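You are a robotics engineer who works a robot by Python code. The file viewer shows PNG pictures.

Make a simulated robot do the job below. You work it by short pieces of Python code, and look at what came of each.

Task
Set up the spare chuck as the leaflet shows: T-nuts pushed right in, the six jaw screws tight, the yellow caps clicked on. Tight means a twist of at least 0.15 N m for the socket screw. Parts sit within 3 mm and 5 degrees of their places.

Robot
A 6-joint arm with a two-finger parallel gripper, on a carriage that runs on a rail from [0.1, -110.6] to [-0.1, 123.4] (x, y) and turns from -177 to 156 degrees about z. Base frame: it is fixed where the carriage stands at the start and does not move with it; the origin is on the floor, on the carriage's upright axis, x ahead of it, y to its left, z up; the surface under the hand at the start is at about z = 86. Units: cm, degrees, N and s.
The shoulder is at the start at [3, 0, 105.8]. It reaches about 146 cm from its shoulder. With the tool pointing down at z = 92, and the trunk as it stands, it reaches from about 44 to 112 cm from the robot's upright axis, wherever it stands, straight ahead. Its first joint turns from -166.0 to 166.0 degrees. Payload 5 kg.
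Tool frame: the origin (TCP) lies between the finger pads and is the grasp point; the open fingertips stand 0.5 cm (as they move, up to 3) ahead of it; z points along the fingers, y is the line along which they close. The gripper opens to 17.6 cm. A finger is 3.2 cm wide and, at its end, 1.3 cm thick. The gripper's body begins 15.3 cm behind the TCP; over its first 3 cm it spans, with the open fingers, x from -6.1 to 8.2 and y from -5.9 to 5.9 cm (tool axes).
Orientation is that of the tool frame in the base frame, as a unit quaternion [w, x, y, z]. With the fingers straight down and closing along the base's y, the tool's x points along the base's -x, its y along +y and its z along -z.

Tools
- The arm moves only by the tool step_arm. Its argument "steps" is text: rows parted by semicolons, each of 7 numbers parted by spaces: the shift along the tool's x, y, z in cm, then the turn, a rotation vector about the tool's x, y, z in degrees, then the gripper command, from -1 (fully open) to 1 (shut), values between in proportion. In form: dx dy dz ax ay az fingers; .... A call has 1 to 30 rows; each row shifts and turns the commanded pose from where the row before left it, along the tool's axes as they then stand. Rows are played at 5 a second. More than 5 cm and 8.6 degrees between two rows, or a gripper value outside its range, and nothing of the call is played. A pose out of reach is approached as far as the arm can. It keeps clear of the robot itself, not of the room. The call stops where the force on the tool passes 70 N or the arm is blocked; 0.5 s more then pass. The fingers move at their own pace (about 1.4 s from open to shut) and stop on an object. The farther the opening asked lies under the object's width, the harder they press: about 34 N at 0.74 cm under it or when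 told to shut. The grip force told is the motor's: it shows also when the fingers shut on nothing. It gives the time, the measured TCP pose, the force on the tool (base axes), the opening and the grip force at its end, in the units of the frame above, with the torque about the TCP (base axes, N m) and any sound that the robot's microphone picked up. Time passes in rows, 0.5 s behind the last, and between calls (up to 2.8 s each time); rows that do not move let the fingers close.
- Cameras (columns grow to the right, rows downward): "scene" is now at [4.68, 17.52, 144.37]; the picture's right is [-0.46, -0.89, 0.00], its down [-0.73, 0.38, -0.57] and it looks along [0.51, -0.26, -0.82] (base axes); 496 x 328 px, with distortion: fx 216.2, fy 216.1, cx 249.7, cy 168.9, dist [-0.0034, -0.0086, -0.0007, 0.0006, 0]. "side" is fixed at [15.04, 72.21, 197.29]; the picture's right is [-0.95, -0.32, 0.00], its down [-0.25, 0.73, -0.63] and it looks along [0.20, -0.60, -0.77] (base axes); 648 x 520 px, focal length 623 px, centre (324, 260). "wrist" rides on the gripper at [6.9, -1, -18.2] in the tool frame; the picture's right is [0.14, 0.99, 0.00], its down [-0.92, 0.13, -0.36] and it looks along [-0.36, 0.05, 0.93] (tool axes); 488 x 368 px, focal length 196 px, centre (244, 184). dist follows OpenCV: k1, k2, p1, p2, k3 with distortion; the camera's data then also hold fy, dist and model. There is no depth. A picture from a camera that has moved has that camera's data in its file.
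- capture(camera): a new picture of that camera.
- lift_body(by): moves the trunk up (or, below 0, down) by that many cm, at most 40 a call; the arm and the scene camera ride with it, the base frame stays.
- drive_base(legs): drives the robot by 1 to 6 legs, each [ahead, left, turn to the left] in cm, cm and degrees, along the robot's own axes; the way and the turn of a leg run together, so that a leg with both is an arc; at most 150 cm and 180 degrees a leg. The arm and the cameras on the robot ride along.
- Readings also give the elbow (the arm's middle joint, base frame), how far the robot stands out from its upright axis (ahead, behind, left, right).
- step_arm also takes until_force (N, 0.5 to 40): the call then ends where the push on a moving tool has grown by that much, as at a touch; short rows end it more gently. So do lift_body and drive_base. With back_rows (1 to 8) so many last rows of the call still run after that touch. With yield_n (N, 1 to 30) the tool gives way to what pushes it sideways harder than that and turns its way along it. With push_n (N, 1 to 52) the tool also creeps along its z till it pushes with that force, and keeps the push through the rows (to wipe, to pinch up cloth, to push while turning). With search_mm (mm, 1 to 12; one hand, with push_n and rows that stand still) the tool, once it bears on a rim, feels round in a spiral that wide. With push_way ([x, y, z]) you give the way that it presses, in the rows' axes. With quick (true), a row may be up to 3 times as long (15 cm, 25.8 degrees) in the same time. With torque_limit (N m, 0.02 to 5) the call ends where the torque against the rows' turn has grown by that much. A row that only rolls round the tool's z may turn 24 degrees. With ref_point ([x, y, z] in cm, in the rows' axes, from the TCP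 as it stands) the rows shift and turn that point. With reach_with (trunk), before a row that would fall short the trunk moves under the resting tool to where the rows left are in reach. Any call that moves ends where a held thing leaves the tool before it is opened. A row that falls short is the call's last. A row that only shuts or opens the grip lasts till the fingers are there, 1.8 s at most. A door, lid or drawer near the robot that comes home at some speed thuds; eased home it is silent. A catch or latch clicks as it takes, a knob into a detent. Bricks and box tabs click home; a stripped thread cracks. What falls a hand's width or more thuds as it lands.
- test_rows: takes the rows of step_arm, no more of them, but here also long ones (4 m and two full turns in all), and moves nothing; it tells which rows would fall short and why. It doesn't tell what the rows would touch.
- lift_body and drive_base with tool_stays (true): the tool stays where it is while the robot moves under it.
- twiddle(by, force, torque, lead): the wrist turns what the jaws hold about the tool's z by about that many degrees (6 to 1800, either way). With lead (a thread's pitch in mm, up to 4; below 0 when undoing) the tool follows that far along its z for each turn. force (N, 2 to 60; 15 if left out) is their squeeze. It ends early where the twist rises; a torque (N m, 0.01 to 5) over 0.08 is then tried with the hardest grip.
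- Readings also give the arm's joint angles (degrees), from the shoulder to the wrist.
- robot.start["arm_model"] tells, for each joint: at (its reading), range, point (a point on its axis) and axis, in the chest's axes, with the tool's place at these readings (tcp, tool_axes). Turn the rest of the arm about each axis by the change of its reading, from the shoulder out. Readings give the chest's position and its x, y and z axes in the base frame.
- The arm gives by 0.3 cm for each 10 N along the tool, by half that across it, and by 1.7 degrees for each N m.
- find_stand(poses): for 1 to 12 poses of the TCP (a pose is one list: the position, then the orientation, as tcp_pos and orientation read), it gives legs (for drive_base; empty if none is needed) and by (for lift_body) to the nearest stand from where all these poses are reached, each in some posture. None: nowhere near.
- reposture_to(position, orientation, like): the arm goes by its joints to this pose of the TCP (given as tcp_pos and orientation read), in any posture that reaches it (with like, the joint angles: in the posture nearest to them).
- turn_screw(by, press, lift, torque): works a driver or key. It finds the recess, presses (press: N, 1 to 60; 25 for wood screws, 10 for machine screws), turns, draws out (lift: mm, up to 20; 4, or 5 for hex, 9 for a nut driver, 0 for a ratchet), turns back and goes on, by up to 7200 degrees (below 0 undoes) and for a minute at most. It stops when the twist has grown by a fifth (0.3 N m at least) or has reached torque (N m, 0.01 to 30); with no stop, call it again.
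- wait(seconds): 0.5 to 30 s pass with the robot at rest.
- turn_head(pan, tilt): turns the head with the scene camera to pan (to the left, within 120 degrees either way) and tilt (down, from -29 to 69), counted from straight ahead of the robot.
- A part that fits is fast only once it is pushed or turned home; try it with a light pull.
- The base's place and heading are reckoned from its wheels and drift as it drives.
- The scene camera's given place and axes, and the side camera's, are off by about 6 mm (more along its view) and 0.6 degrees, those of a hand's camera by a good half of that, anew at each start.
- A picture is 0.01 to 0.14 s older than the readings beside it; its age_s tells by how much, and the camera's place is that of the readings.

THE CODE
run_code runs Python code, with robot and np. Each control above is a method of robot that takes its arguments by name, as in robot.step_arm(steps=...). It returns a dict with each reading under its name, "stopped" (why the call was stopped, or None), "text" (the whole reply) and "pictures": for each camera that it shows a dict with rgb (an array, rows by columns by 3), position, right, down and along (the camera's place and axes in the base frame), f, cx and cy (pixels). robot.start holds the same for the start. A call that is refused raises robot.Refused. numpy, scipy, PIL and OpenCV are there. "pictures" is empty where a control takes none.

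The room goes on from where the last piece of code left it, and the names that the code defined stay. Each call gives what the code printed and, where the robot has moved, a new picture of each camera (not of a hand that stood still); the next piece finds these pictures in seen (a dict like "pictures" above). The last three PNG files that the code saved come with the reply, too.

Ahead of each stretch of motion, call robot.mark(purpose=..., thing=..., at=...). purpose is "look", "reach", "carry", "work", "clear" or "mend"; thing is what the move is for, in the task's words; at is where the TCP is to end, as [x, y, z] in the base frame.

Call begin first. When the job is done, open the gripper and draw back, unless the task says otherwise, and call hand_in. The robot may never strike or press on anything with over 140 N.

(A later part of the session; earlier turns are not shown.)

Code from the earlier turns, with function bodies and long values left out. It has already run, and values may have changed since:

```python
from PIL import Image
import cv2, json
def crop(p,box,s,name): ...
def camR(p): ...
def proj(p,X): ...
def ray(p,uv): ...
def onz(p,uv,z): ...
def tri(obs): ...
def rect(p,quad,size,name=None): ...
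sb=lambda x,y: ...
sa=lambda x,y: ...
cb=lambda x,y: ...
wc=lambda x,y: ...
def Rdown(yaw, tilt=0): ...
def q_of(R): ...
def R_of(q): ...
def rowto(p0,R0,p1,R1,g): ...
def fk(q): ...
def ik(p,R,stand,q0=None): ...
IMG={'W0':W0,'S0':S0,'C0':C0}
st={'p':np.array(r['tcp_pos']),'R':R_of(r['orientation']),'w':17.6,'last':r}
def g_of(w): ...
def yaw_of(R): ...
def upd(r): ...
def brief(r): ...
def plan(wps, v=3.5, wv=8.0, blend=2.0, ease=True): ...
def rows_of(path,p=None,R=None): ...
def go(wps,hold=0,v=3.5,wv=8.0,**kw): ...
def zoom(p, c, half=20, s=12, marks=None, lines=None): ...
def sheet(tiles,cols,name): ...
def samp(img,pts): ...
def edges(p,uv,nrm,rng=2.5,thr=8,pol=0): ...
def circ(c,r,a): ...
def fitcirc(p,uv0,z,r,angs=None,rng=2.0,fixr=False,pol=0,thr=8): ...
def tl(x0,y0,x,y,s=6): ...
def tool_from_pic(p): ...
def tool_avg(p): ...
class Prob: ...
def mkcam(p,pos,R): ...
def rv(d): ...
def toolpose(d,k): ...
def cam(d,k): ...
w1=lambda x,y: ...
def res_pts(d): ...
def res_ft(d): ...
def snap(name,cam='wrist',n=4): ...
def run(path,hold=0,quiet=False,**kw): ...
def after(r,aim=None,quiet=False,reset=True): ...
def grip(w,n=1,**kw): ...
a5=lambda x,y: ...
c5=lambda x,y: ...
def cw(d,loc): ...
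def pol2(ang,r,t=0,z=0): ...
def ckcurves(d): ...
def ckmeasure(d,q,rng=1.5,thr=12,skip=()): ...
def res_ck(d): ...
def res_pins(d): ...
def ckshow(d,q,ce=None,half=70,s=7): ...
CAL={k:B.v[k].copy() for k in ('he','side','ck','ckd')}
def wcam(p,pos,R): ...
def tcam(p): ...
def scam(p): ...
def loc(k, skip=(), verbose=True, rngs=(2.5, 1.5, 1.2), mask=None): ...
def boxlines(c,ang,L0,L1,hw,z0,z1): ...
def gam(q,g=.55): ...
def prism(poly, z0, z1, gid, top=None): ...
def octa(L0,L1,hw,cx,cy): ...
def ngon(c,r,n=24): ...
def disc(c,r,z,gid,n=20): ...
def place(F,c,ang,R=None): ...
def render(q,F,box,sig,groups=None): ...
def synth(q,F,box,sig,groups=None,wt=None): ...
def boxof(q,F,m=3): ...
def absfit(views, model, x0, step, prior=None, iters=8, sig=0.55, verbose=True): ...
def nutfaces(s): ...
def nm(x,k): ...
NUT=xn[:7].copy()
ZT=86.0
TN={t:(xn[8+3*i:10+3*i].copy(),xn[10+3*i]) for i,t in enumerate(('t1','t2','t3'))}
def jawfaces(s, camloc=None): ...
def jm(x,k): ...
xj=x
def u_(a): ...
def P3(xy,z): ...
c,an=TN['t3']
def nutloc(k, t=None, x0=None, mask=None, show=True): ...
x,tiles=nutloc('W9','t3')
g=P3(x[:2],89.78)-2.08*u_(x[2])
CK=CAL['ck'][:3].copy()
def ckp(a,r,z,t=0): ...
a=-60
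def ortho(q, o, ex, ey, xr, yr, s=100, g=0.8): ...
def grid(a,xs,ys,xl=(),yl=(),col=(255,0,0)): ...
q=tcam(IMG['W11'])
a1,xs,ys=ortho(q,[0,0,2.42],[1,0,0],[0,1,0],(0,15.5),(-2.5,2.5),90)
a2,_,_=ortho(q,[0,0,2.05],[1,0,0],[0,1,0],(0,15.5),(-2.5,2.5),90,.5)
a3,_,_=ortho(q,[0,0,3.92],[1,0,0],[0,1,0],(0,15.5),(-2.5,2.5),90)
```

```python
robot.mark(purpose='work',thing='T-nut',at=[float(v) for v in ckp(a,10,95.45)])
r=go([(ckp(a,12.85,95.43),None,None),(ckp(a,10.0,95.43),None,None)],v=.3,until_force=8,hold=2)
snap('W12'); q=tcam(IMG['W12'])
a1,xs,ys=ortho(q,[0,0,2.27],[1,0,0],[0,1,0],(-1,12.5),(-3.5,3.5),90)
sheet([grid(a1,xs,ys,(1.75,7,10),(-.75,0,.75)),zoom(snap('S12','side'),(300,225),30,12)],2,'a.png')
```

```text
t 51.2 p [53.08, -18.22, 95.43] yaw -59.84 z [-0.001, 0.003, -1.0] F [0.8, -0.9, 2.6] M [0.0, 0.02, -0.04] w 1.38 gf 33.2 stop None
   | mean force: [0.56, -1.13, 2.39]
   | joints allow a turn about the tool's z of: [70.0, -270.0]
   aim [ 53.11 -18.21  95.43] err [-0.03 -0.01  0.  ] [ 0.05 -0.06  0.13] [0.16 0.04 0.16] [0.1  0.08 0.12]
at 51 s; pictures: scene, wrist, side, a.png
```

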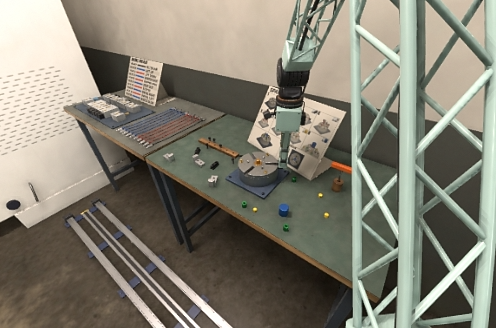

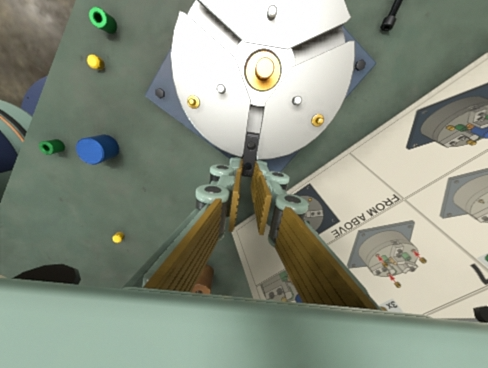

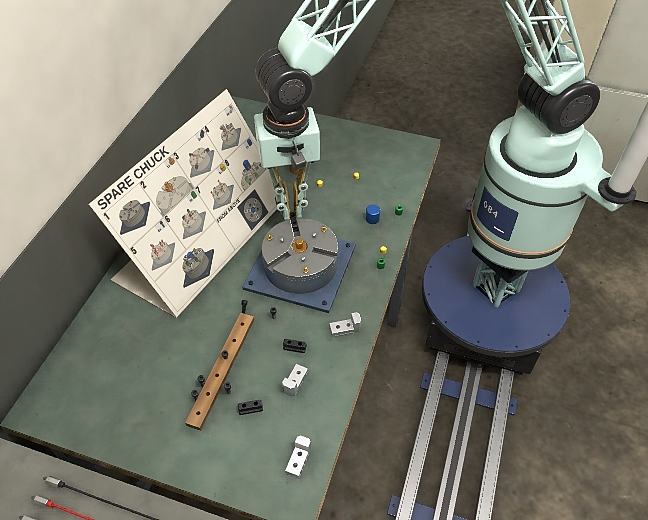

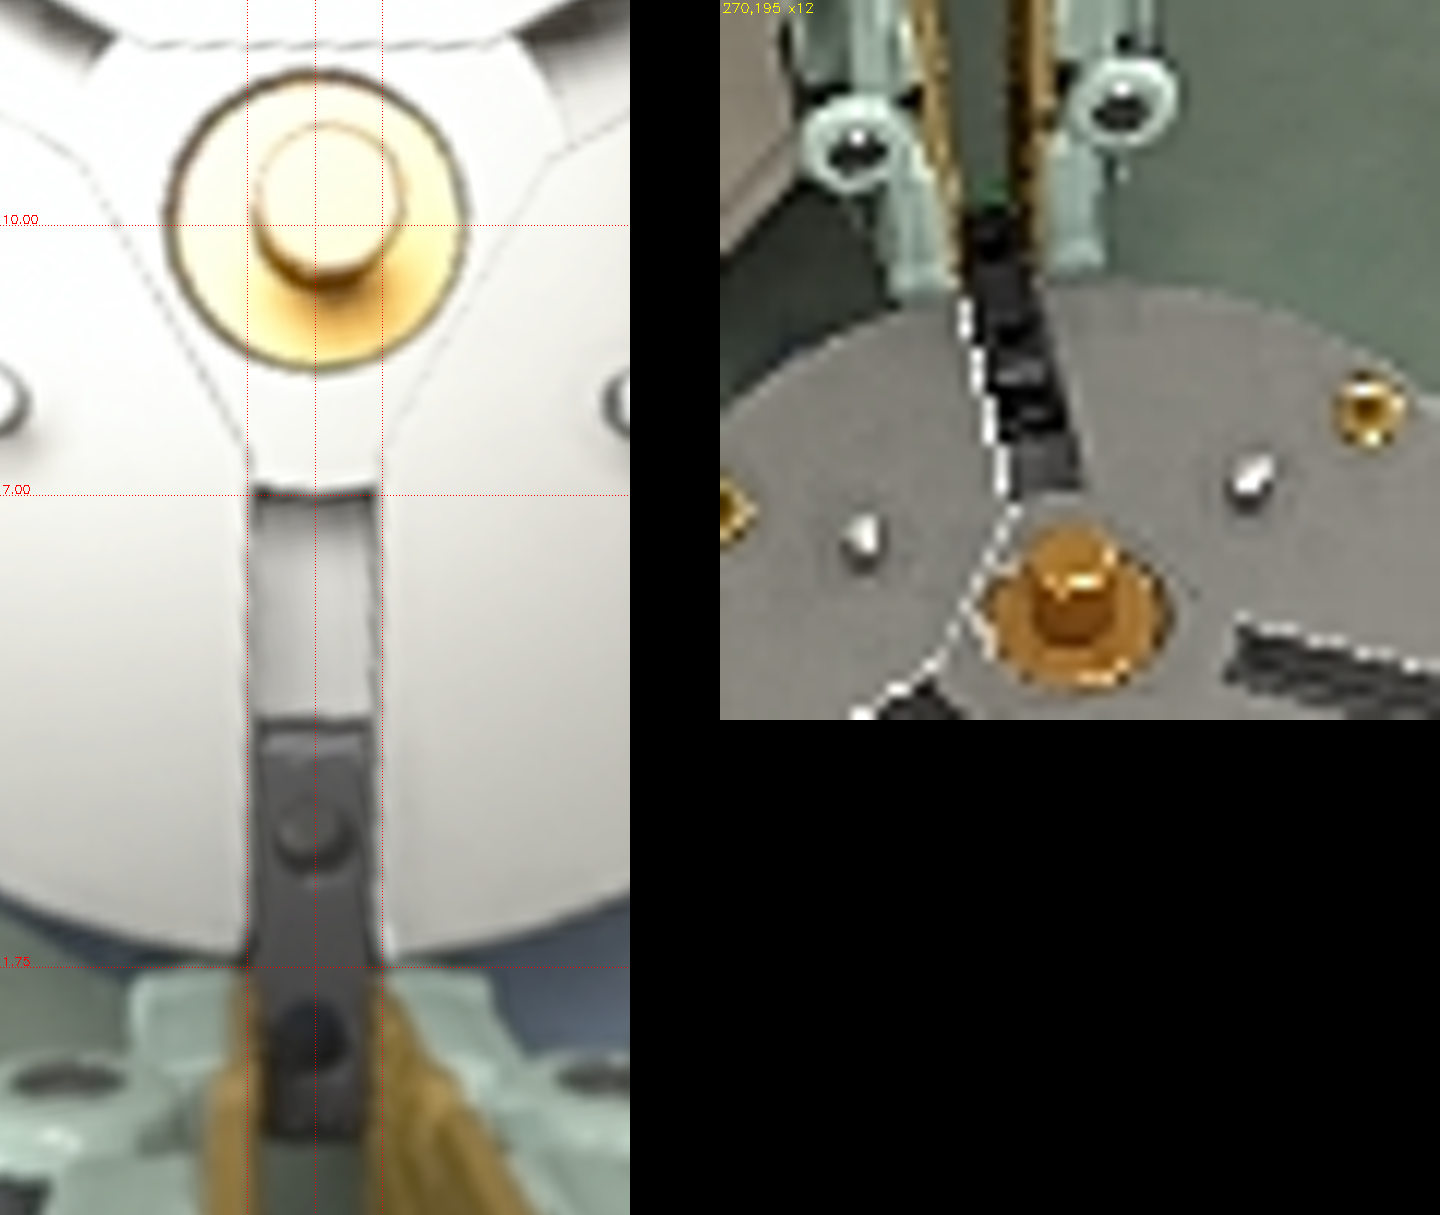

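```python
r=run([(ckp(a,10.0,95.5),Rdown(a),2.1)]*2+[(ckp(a,10.0,96.1),Rdown(a),2.1),(ckp(a,9.9,96.6),Rdown(a),2.1),(ckp(a,9.3,96.65),Rdown(a),2.1),(ckp(a,8.7,96.6),Rdown(a),2.1)])
r=go([(ckp(a,8.7,95.8),None,None)],v=.1,until_force=3,hold=1)
snap('W13'); q=tcam(IMG['W13'])
a1,xs,ys=ortho(q,[0,0,2.97],[1,0,0],[0,1,0],(-2,11.5),(-3.5,3.5),90)
sheet([grid(a1,xs,ys,(.45,5.7,8.7),(-.75,0,.75)),zoom(snap('S13','side'),(300,225),30,12)],2,'a.png')
```

```text
t 53.1 p [52.38, -16.9, 96.69] yaw -59.84 z [0.001, 0.002, -1.0] F [-0.1, 0.7, 0.1] M [0.01, 0.02, 0.02] w 2.06 gf 0.0 stop None
   | joints allow a turn about the tool's z of: [70.0, -270.0]
   aim [ 52.46 -17.08  96.6 ] err [-0.08  0.18  0.09] [0.11 0.06 0.03] [ 0.1  -0.06  0.16] [ 0.03 -0.04  0.03]
t 54.9 p [52.41, -16.92, 96.18] yaw -59.84 z [-0.001, 0.003, -1.0] F [-0.7, -0.6, -0.3] M [0.0, 0.0, -0.02] w 2.06 gf 0.0 stop stopped in row 6: the force on the tool changed by as much as was asked; the commanded pose now lies on the row's line, as far along as the tool got
   | joints allow a turn about the tool's z of: [70.0, -270.0]
   | stopped in row 6: the force on the tool changed by as much as was asked; the commanded pose now lies on the row's line, as far along as the tool got
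   aim [ 52.46 -17.08  95.8 ] err [-0.05  0.16  0.38] [-0.01  0.15  0.53] [0.16 0.04 0.16] [0.1  0.04 0.15]
at 55 s; pictures: scene, wrist, side, a.png
```

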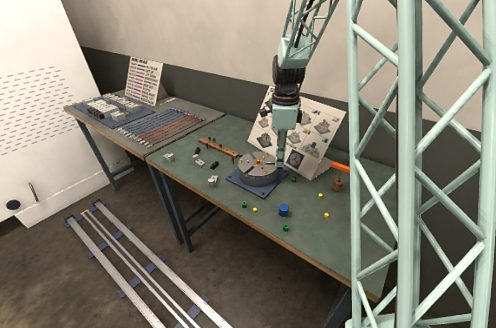

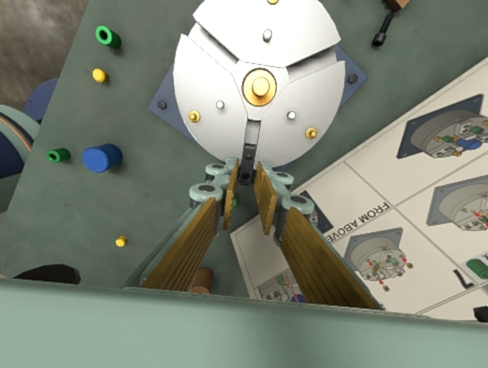

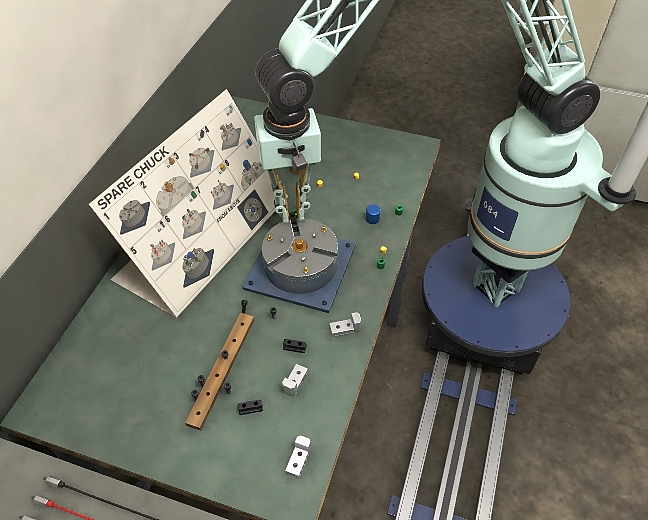

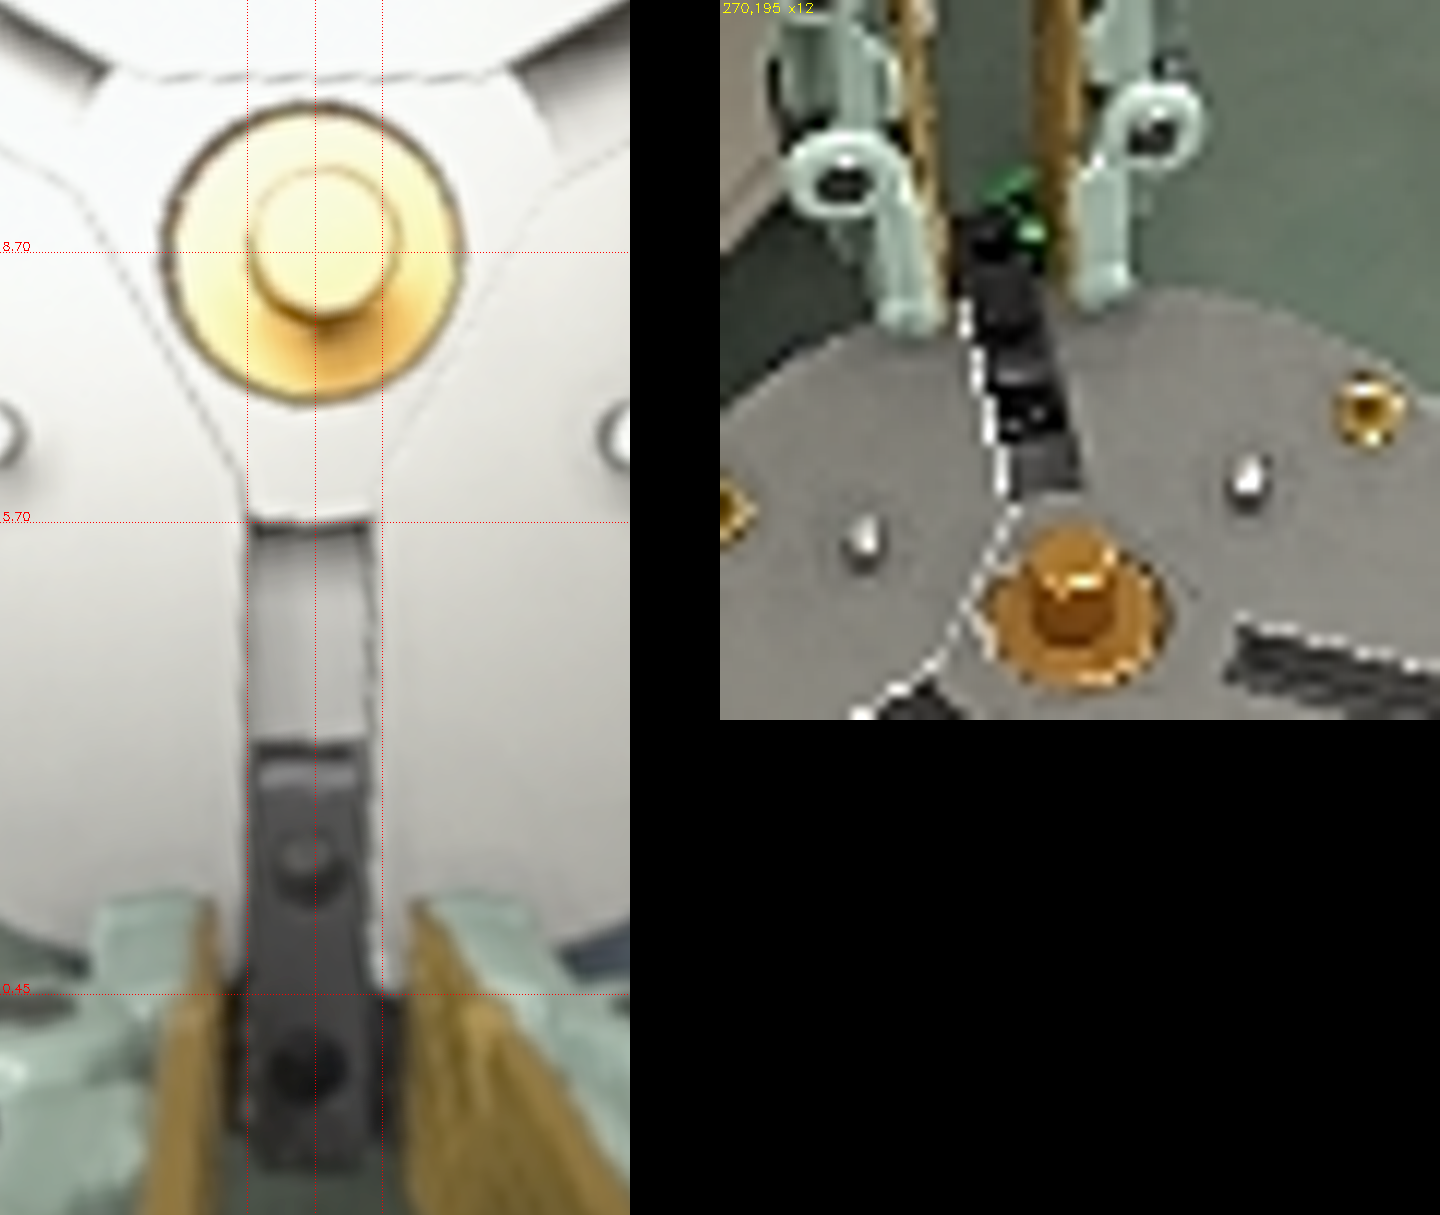

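```python
st['p']=ckp(a,8.7,96.22); st['R']=Rdown(a)
r=grip(.5,2)
if r['width']>1.1:
    r=go([(ckp(a,5.6,96.22),None,None)],v=.3,until_force=8,hold=1)
snap('W14'); q=tcam(IMG['W14'])
a1,xs,ys=ortho(q,[0,0,3.0],[1,0,0],[0,1,0],(-2,9.5),(-3.5,3.5),90)
sheet([grid(a1,xs,ys,(3.15,6.15),(-.75,0,.75)),zoom(snap('S14','side'),(300,225),30,12)],2,'a.png')
```

```text
t 56.1 p [52.41, -16.92, 96.22] yaw -59.84 z [-0.001, 0.003, -1.0] F [-1.1, 0.4, -0.2] M [-0.02, -0.04, 0.0] w 0.38 gf 0.1 stop None
   | mean force: [-0.1, -0.06, 1.06]
   | joints allow a turn about the tool's z of: [70.0, -270.0]
   aim [ 52.46 -17.08  96.22] err [-0.05  0.16  0.  ] [-0.01  0.15  0.14] [0.16 0.04 0.16] [0.13 0.06 0.16]
at 56 s; pictures: scene, wrist, side, a.png
```

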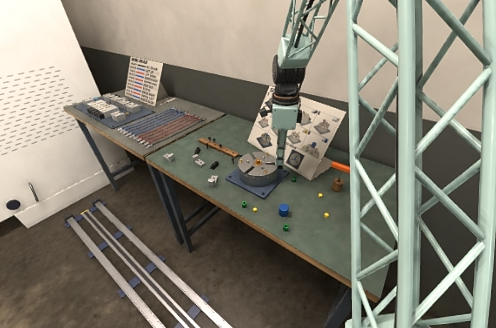

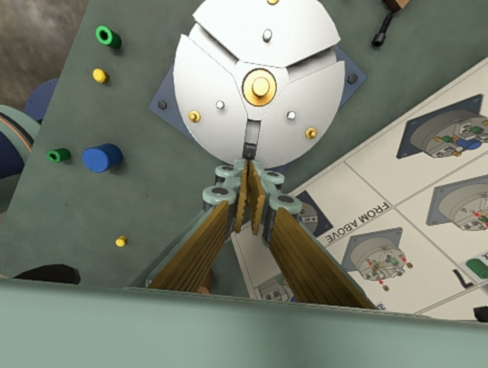

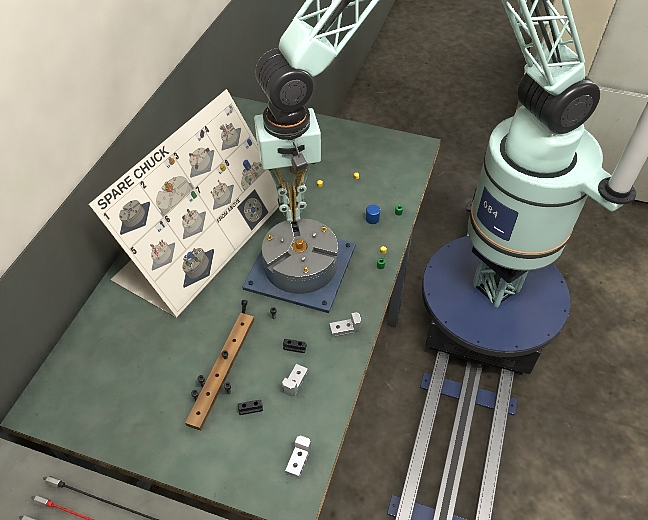

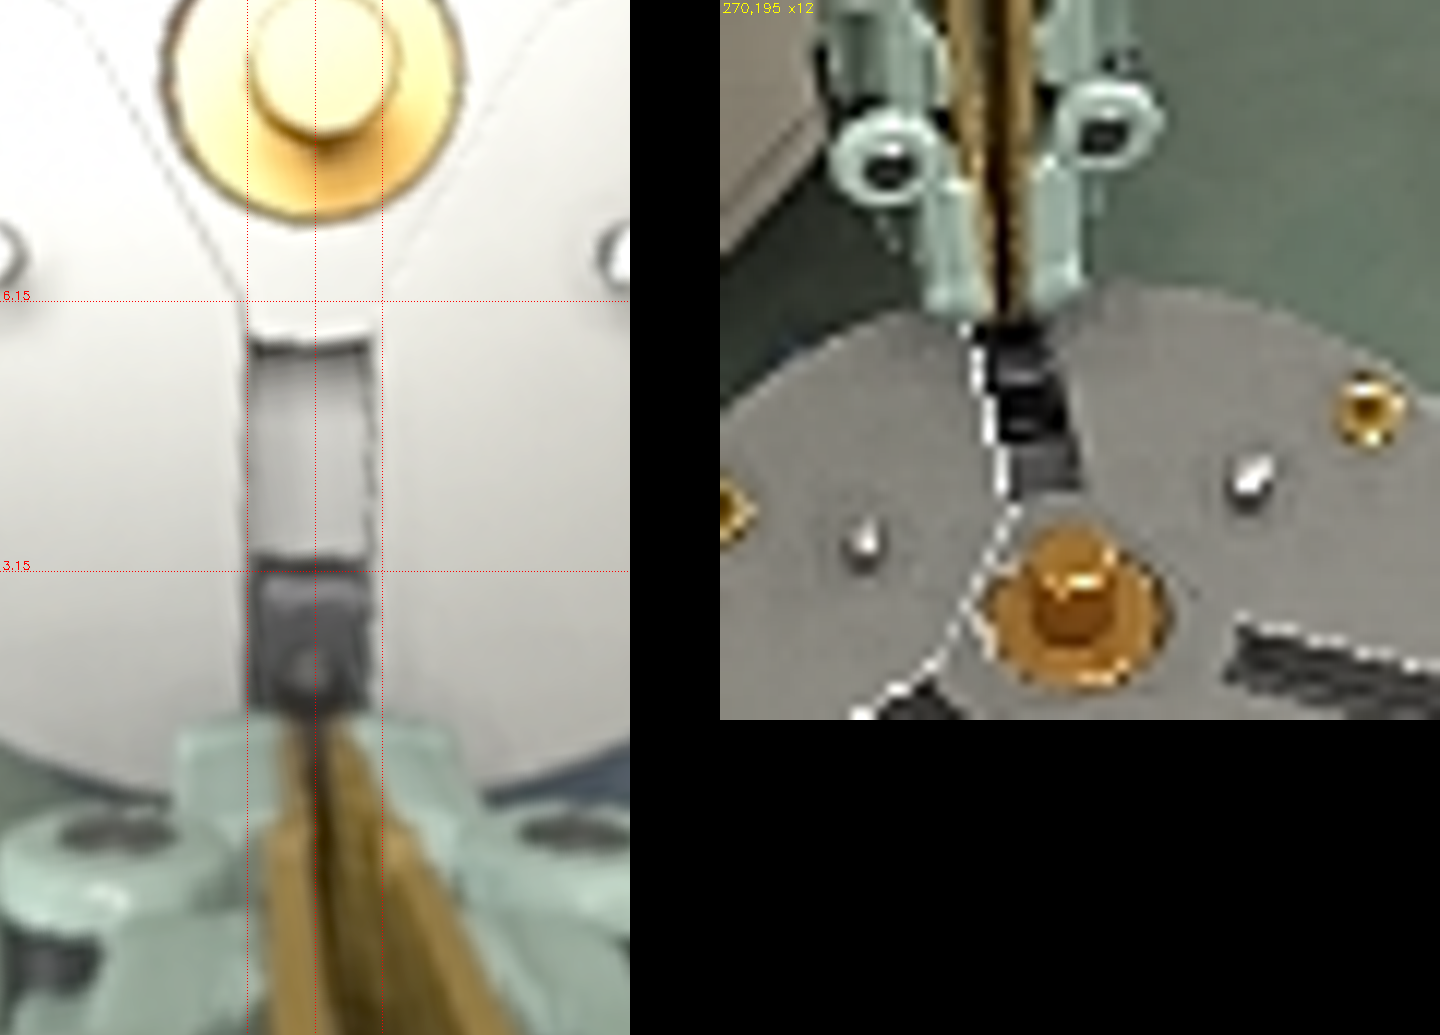

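```python
def ckmask_rim(X,m): 
    rr=np.linalg.norm(X[:,:2]-CK[:2],axis=1); return rr>8.1
for k in ('W5','W6','W8','W11','W12','W13','W14'): loc(k,skip=('bore','slot','end'))
SQ13=scam(IMG['S13'])
def nutin(x,k):
    return place(nutfaces(NUT),ckp(-60,x[0],x[2],x[1]),-60)
q=IMG['W13']['q']
T=[]
for z in (93.2,93.45):
    for qq in (q,SQ13):
        a1,xs,ys=ortho(qq,P3(CK,z),-u_(a),u_(a+90),(-11,-2),(-2,2),90,.5); T.append(grid(a1,xs,ys,(-3,-6.73,-8.25,-8.93),(-.7,0,.7)))
sheet(T,4,'a.png')
sheet([zoom(gam(SQ13),(296,222),16,24,None,[proj(SQ13,l) for l in boxlines(ckp(a,7.83,0),a,-2.28,2.28,.65,z,z)][:1]) for z in (93.2,93.45)]+[zoom(gam(SQ13),(296,222),16,24)],3,'b.png')
```

```text
W5 pose [ 48.049  -9.482 101.535] e [-0.004 -0.001  0.041 -0.002 -0.011 -0.   ] n 81 med 0.13 vs cmd [-0.051  0.018  0.035] [-0.228  0.055 -0.139]
W6 pose [48.113 -9.581 98.646] e [ 0.052  0.025  0.002  0.001 -0.008 -0.   ] n 80 med 0.12 vs cmd [ 0.003 -0.031  0.046] [-0.161  0.079 -0.137]
W8 pose [48.093 -9.53  96.697] e [ 0.027  0.065 -0.028  0.    -0.008  0.   ] n 82 med 0.14 vs cmd [-0.017  0.02   0.497] [-0.037  0.127 -0.075]
W11 pose [ 54.741 -21.013  95.67 ] e [ 0.114  0.059  0.066  0.001 -0.    -0.007] n 63 med 0.12 vs cmd [ 0.032 -0.034  0.12 ] [ 0.087 -0.055  0.132]
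W12 pose [ 53.157 -18.245  95.601] e [ 0.036 -0.001  0.104 -0.001  0.004 -0.002] n 72 med 0.12 vs cmd [ 0.047 -0.037  0.171] [0.125 0.065 0.134]
W13 pose [ 52.515 -17.047  96.333] e [ 0.086 -0.121  0.08  -0.007 -0.002 -0.001] n 73 med 0.12 vs cmd [ 0.086 -0.121  0.08 ] [-0.007 -0.002 -0.001]
W14 pose [ 52.516 -17.047  96.377] e [ 0.085 -0.121  0.085 -0.005 -0.002 -0.001] n 77 med 0.13 vs cmd [0.057 0.035 0.157] [0.137 0.049 0.157]
at 56 s; pictures: a.png
```

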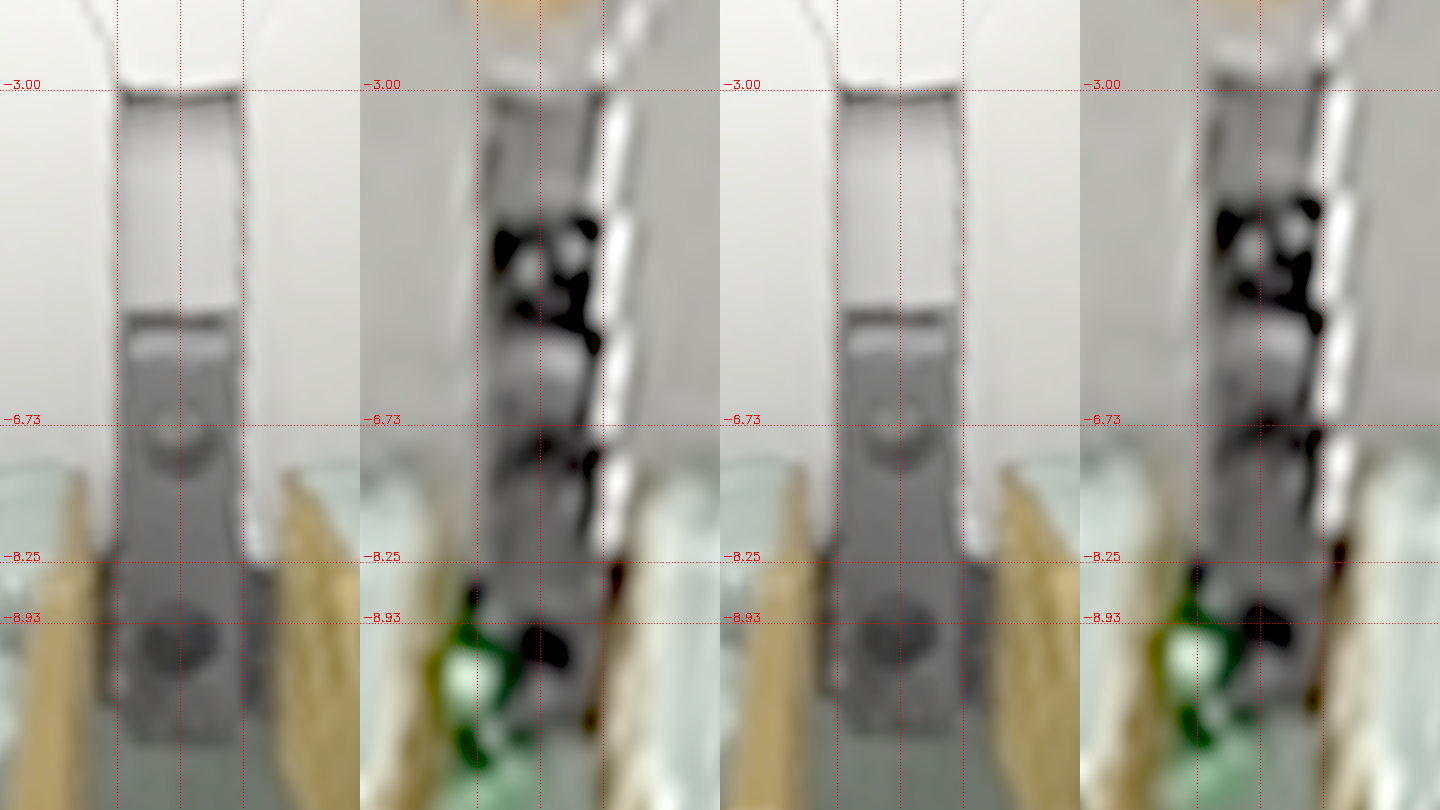

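```python
r=go([(ckp(a,8.7,96.1),None,None),(ckp(a,5.7,96.1),None,None)],v=.35,hold=2)
snap('W15'); loc('W15',skip=('bore','slot','end'))
def slotview(k,a,z=93.3):
    a1,xs,ys=ortho(IMG[k]['q'],P3(CK,z),-u_(a),u_(a+90),(-10.5,0),(-2.5,2.5),90,.6); return grid(a1,xs,ys,(-3,-4.18,-6.38,-8.25),(-.7,0,.7))
sheet([slotview('W14',a),slotview('W15',a),zoom(snap('S15','side'),(300,225),30,12)],3,'a.png')
```

```text
t 58.8 p [50.77, -14.35, 96.28] yaw -59.84 z [0.001, 0.002, -1.0] F [0.7, -0.4, 4.0] M [-0.02, -0.01, -0.05] w 0.28 gf 0.1 stop None
   | mean force: [0.68, -1.25, 4.11]
   | joints allow a turn about the tool's z of: [60.0, -270.0]
   aim [ 50.96 -14.48  96.1 ] err [-0.19  0.13  0.18] [0.14 0.07 0.22] [ 0.1  -0.06  0.16] [0.01 0.06 0.07]
W15 pose [ 50.974 -14.43   96.349] e [ 0.038 -0.047  0.047 -0.    -0.012 -0.   ] n 95 med 0.14 vs cmd [0.015 0.053 0.249] [ 0.055 -0.01   0.114]
at 59 s; pictures: scene, wrist, side
```

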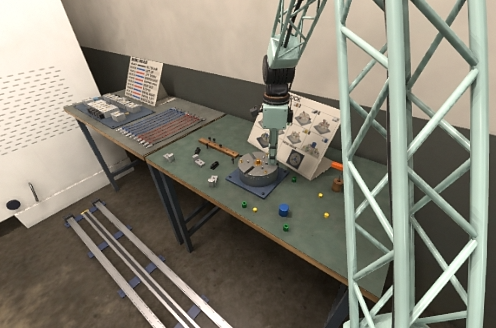

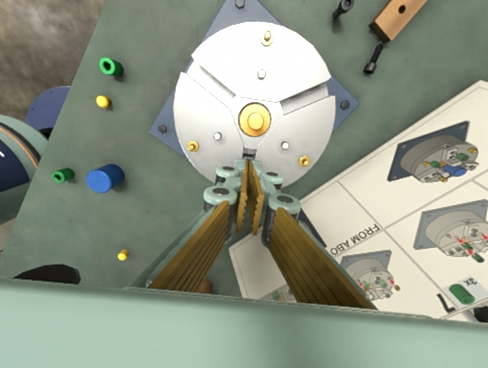

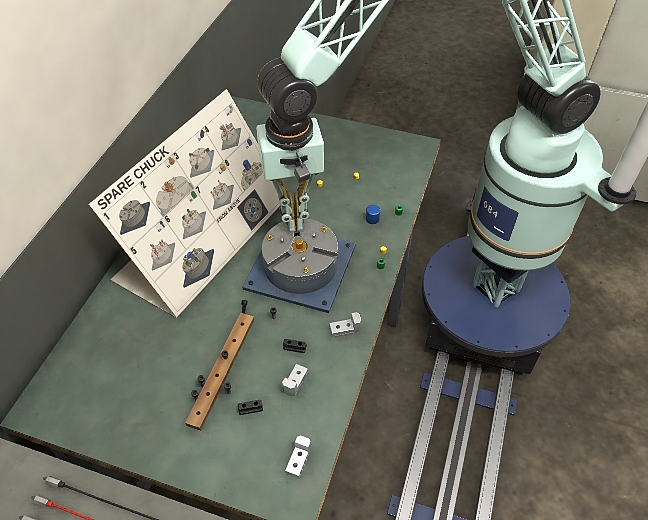

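View /workdir/runs/start0/a.png

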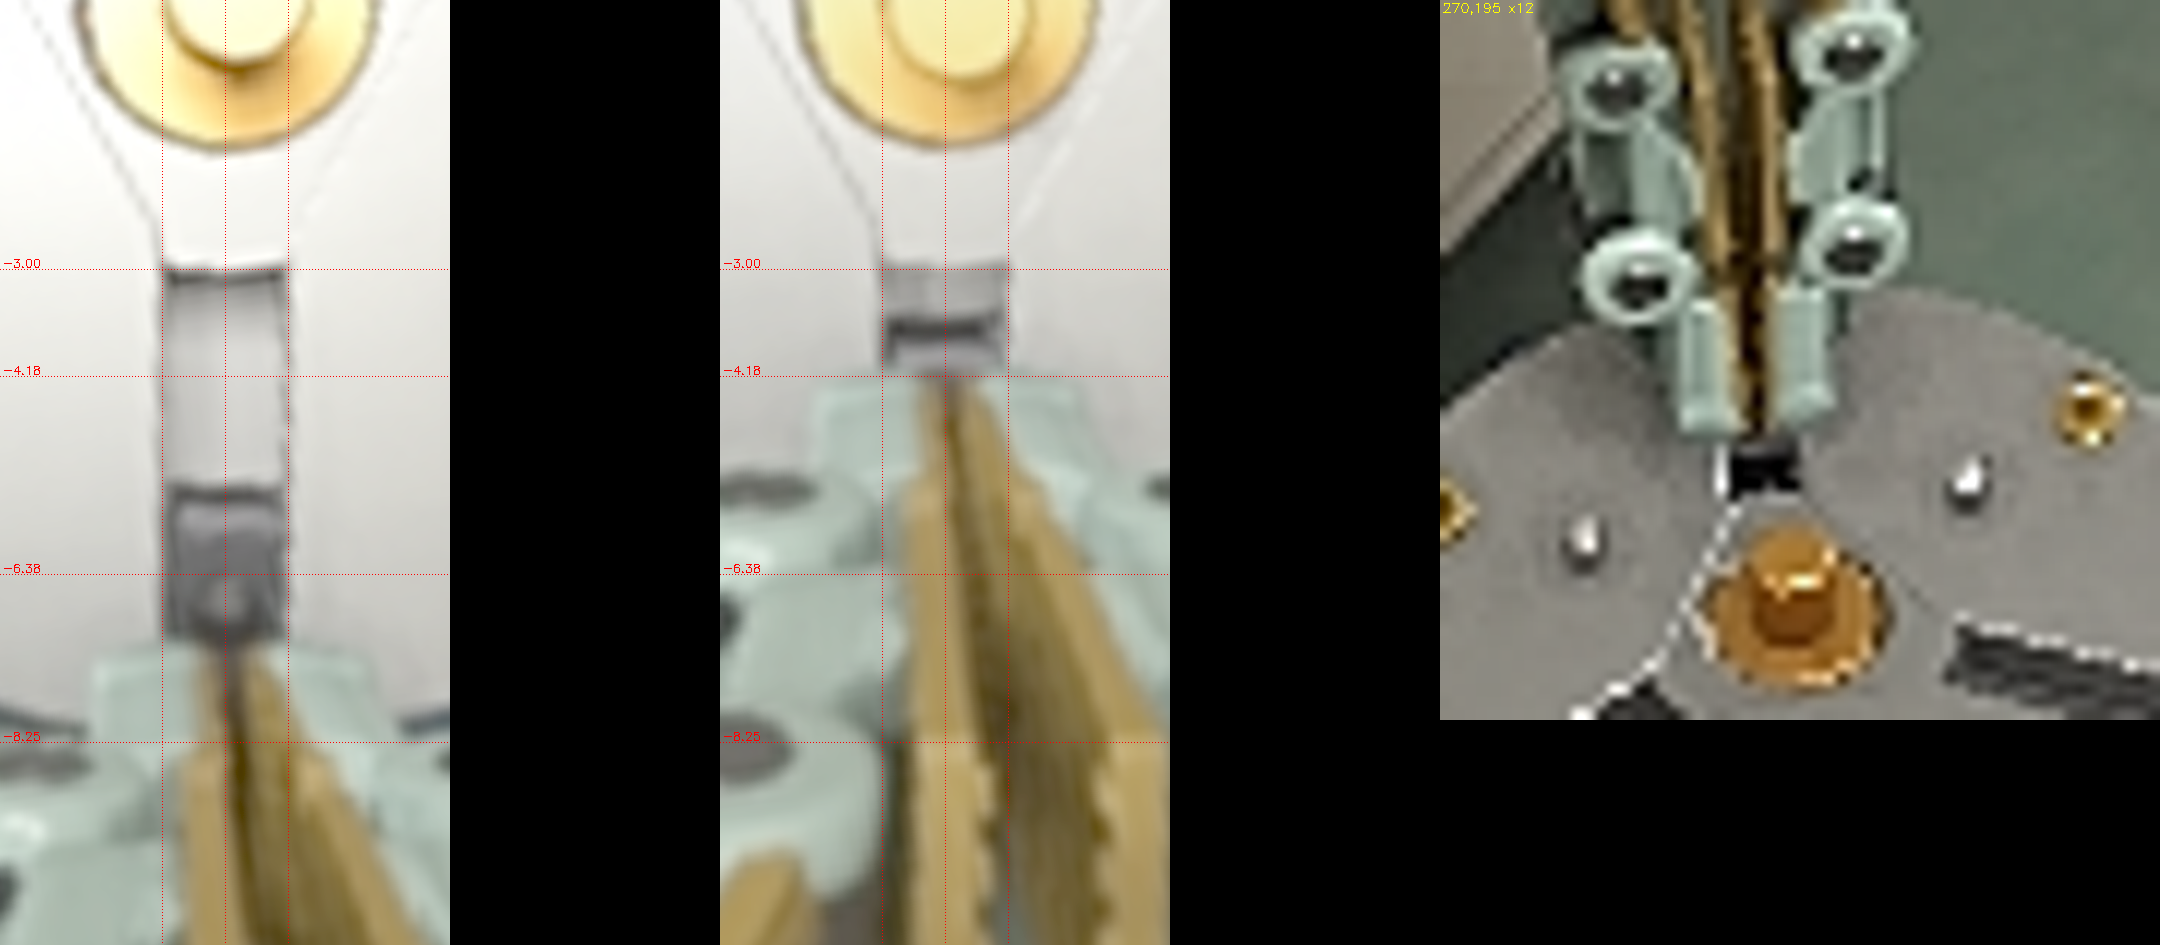

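```python
r=go([(ckp(a,5.7,95.95),None,None),(ckp(a,4.8,95.95),None,None)],v=.2,hold=2)
snap('W16'); loc('W16',skip=('bore','slot','end'))
sheet([slotview('W15',a),slotview('W16',a),zoom(snap('S16','side'),(300,230),24,12)],3,'a.png')
```

```text
t 60.9 p [50.37, -13.79, 96.31] yaw -59.84 z [0.0, 0.0, -1.0] F [2.4, -1.5, 9.0] M [-0.02, -0.03, 0.01] w 0.14 gf 0.0 stop None
   | mean force: [2.45, -2.59, 8.62]
   | joints allow a turn about the tool's z of: [60.0, -270.0]
   aim [ 50.51 -13.7   95.95] err [-0.14 -0.09  0.36] [ 0.03 -0.02  0.34] [0.   0.   0.16] [ 0.11 -0.05  0.22]
W16 pose [ 50.57  -13.721  96.315] e [ 0.114  0.036  0.013  0.005 -0.015 -0.002] n 90 med 0.14 vs cmd [ 0.061 -0.017  0.365] [ 0.061 -0.041  0.185]
at 61 s; pictures: scene, wrist, side, a.png
```

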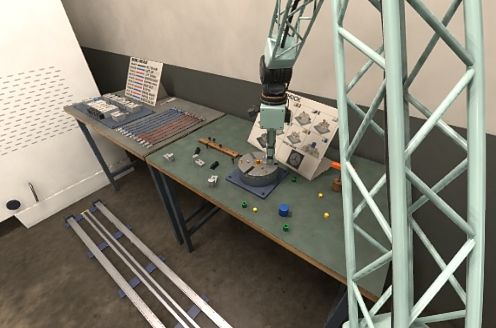

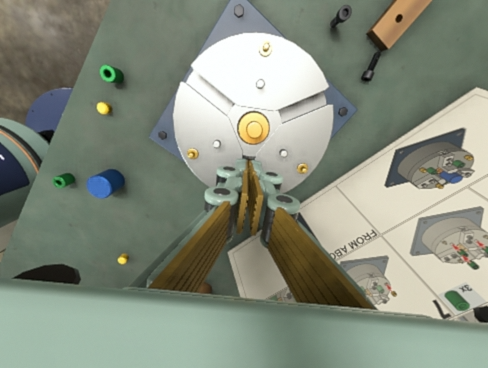

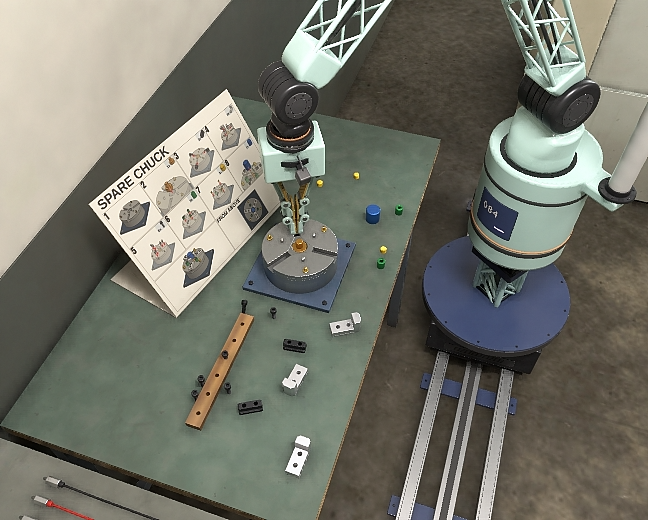

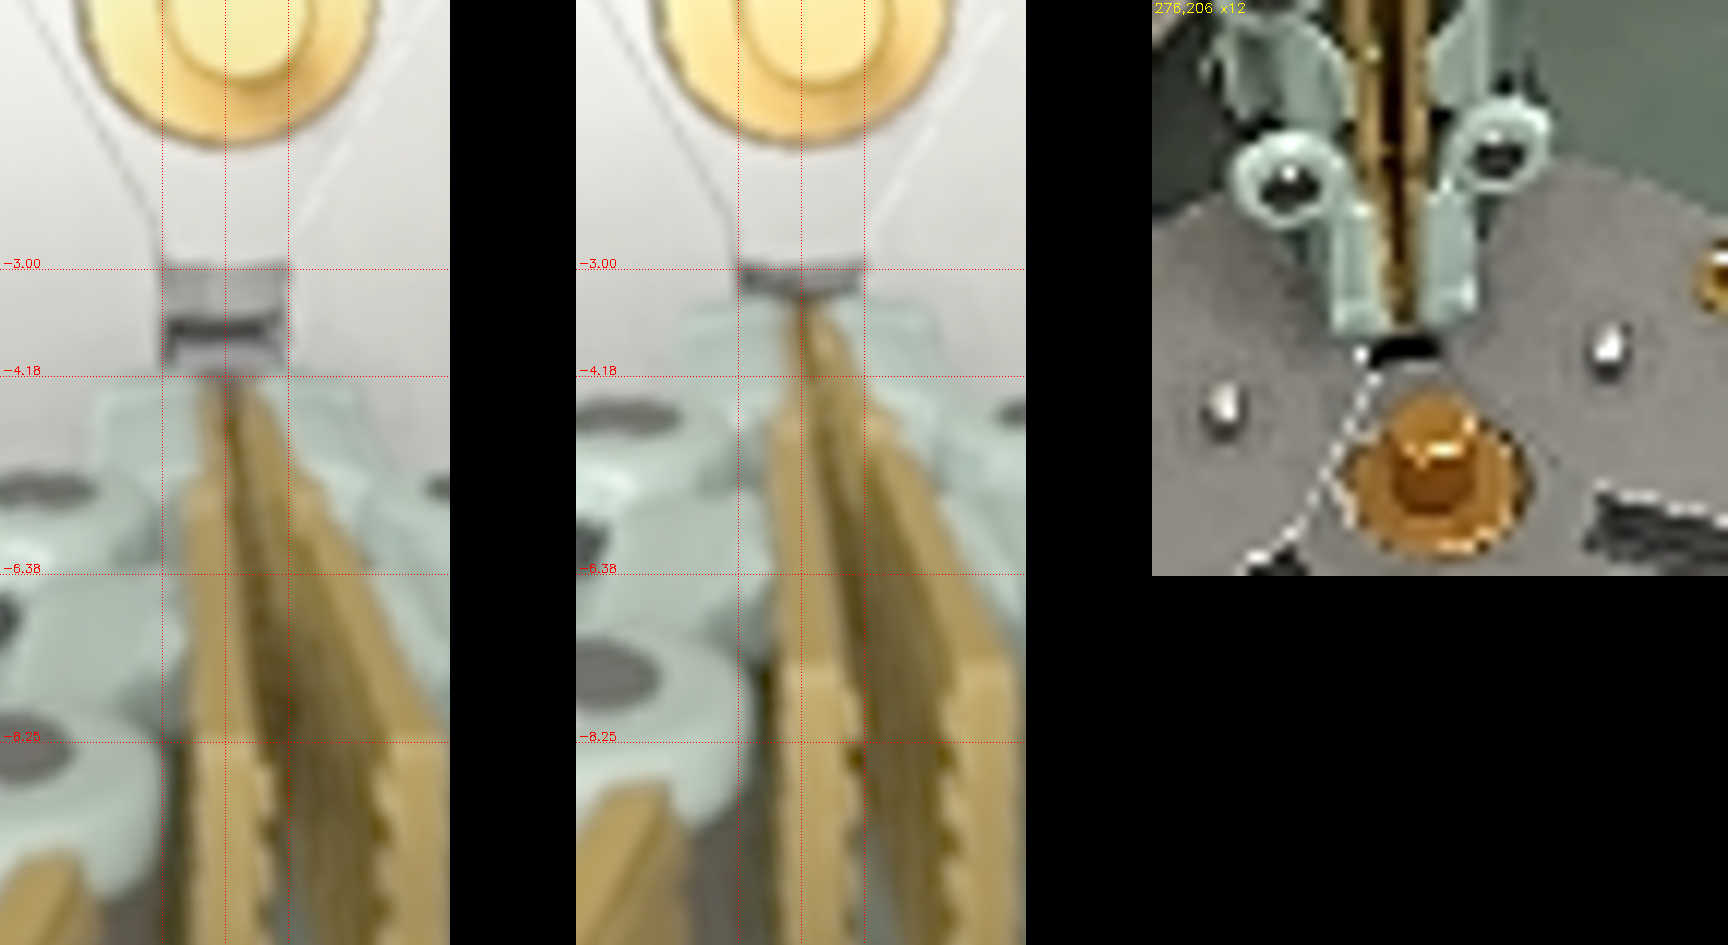

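```python
r=go([(ckp(a,3.9,95.95),None,None)],v=.25,hold=1)
robot.mark(purpose='clear',thing='T-nut',at=[float(v) for v in ckp(a,3.9,101)])
r=go([(ckp(a,3.9,97.5),None,.5,.8),(ckp(a,5.5,102),None,2.4)],v=2)
snap('W17',n=6); loc('W17',skip=('bore','slot','end'))
sheet([slotview('W17',a),zoom(snap('S17','side'),(300,230),24,16)],3,'a.png')
```

```text
t 62.4 p [50.0, -12.96, 96.28] yaw -59.85 z [0.002, -0.004, -1.0] F [1.6, -4.3, 8.8] M [-0.1, -0.08, -0.05] w 0.14 gf 0.0 stop None
   | joints allow a turn about the tool's z of: [60.0, -280.0]
   aim [ 50.06 -12.92  95.95] err [-0.06 -0.04  0.33] [0.05 0.   0.29] [-0.21 -0.14  0.16] [-0.04 -0.03  0.12]
t 64.1 p [50.79, -14.23, 102.02] yaw -59.75 z [0.002, 0.003, -1.0] F [0.5, -0.1, 0.2] M [-0.04, 0.06, -0.03] w 2.41 gf 0.1 stop None
   | joints allow a turn about the tool's z of: [60.0, -270.0]
   aim [ 50.86 -14.31 102.  ] err [-0.07  0.08  0.02] [ 0.16  0.11 -0.03] [ 0.2  -0.11  0.25] [0.23 0.03 0.18]
W17 pose [ 50.949 -14.254 102.072] e [ 0.043 -0.039  0.079 -0.    -0.007 -0.001] n 90 med 0.11 vs cmd [0.09  0.056 0.072] [ 0.213 -0.049  0.216]
at 64 s; pictures: scene, wrist, side
```

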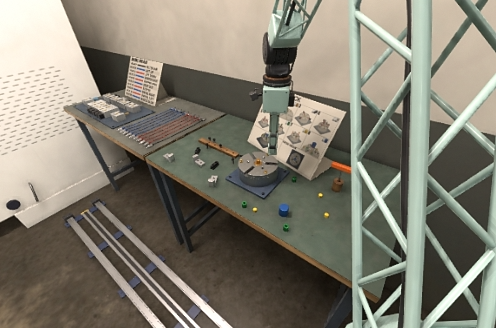

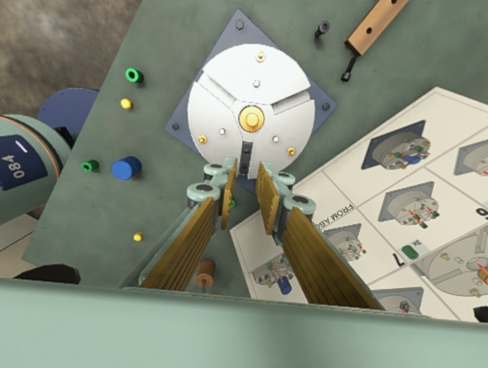

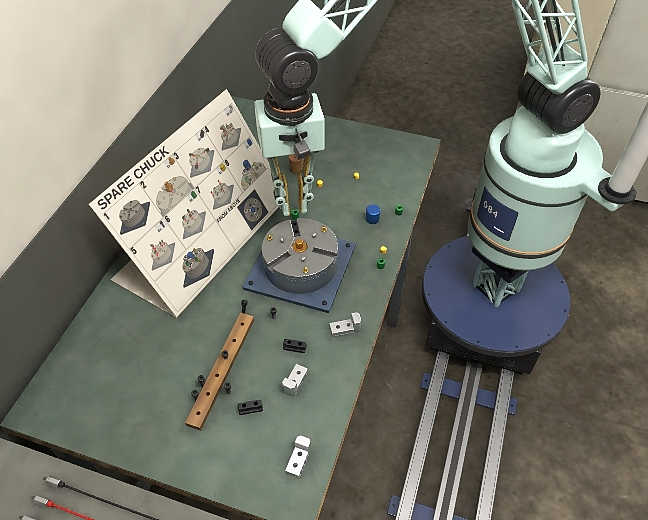

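```python
def sheet(tiles,cols,name):
    h=max(t.shape[0] for t in tiles); w=max(t.shape[1] for t in tiles); cols=min(cols,len(tiles)); rows=(len(tiles)+cols-1)//cols
    a=np.zeros((rows*h,cols*w,3),np.uint8)
    for i,t in enumerate(tiles): a[i//cols*h:i//cols*h+t.shape[0],i%cols*w:i%cols*w+t.shape[1]]=t
    im=Image.fromarray(a)
    if max(im.size)>1900: s=1900/max(im.size); im=im.resize((int(im.width*s),int(im.height*s)),Image.LANCZOS)
    im.save(name)
IMG['S17']['q']=scam(IMG['S17'])
sheet([slotview('W17',a),slotview('S17',a,93.3)],3,'a.png')
sheet([zoom(IMG['S17'],(300,235),24,20)],1,'b.png')
crop(IMG['W17'],(330,90,488,310),7,'c.png')
```

```text
at 64 s; pictures: a.png, b.png, c.png
```

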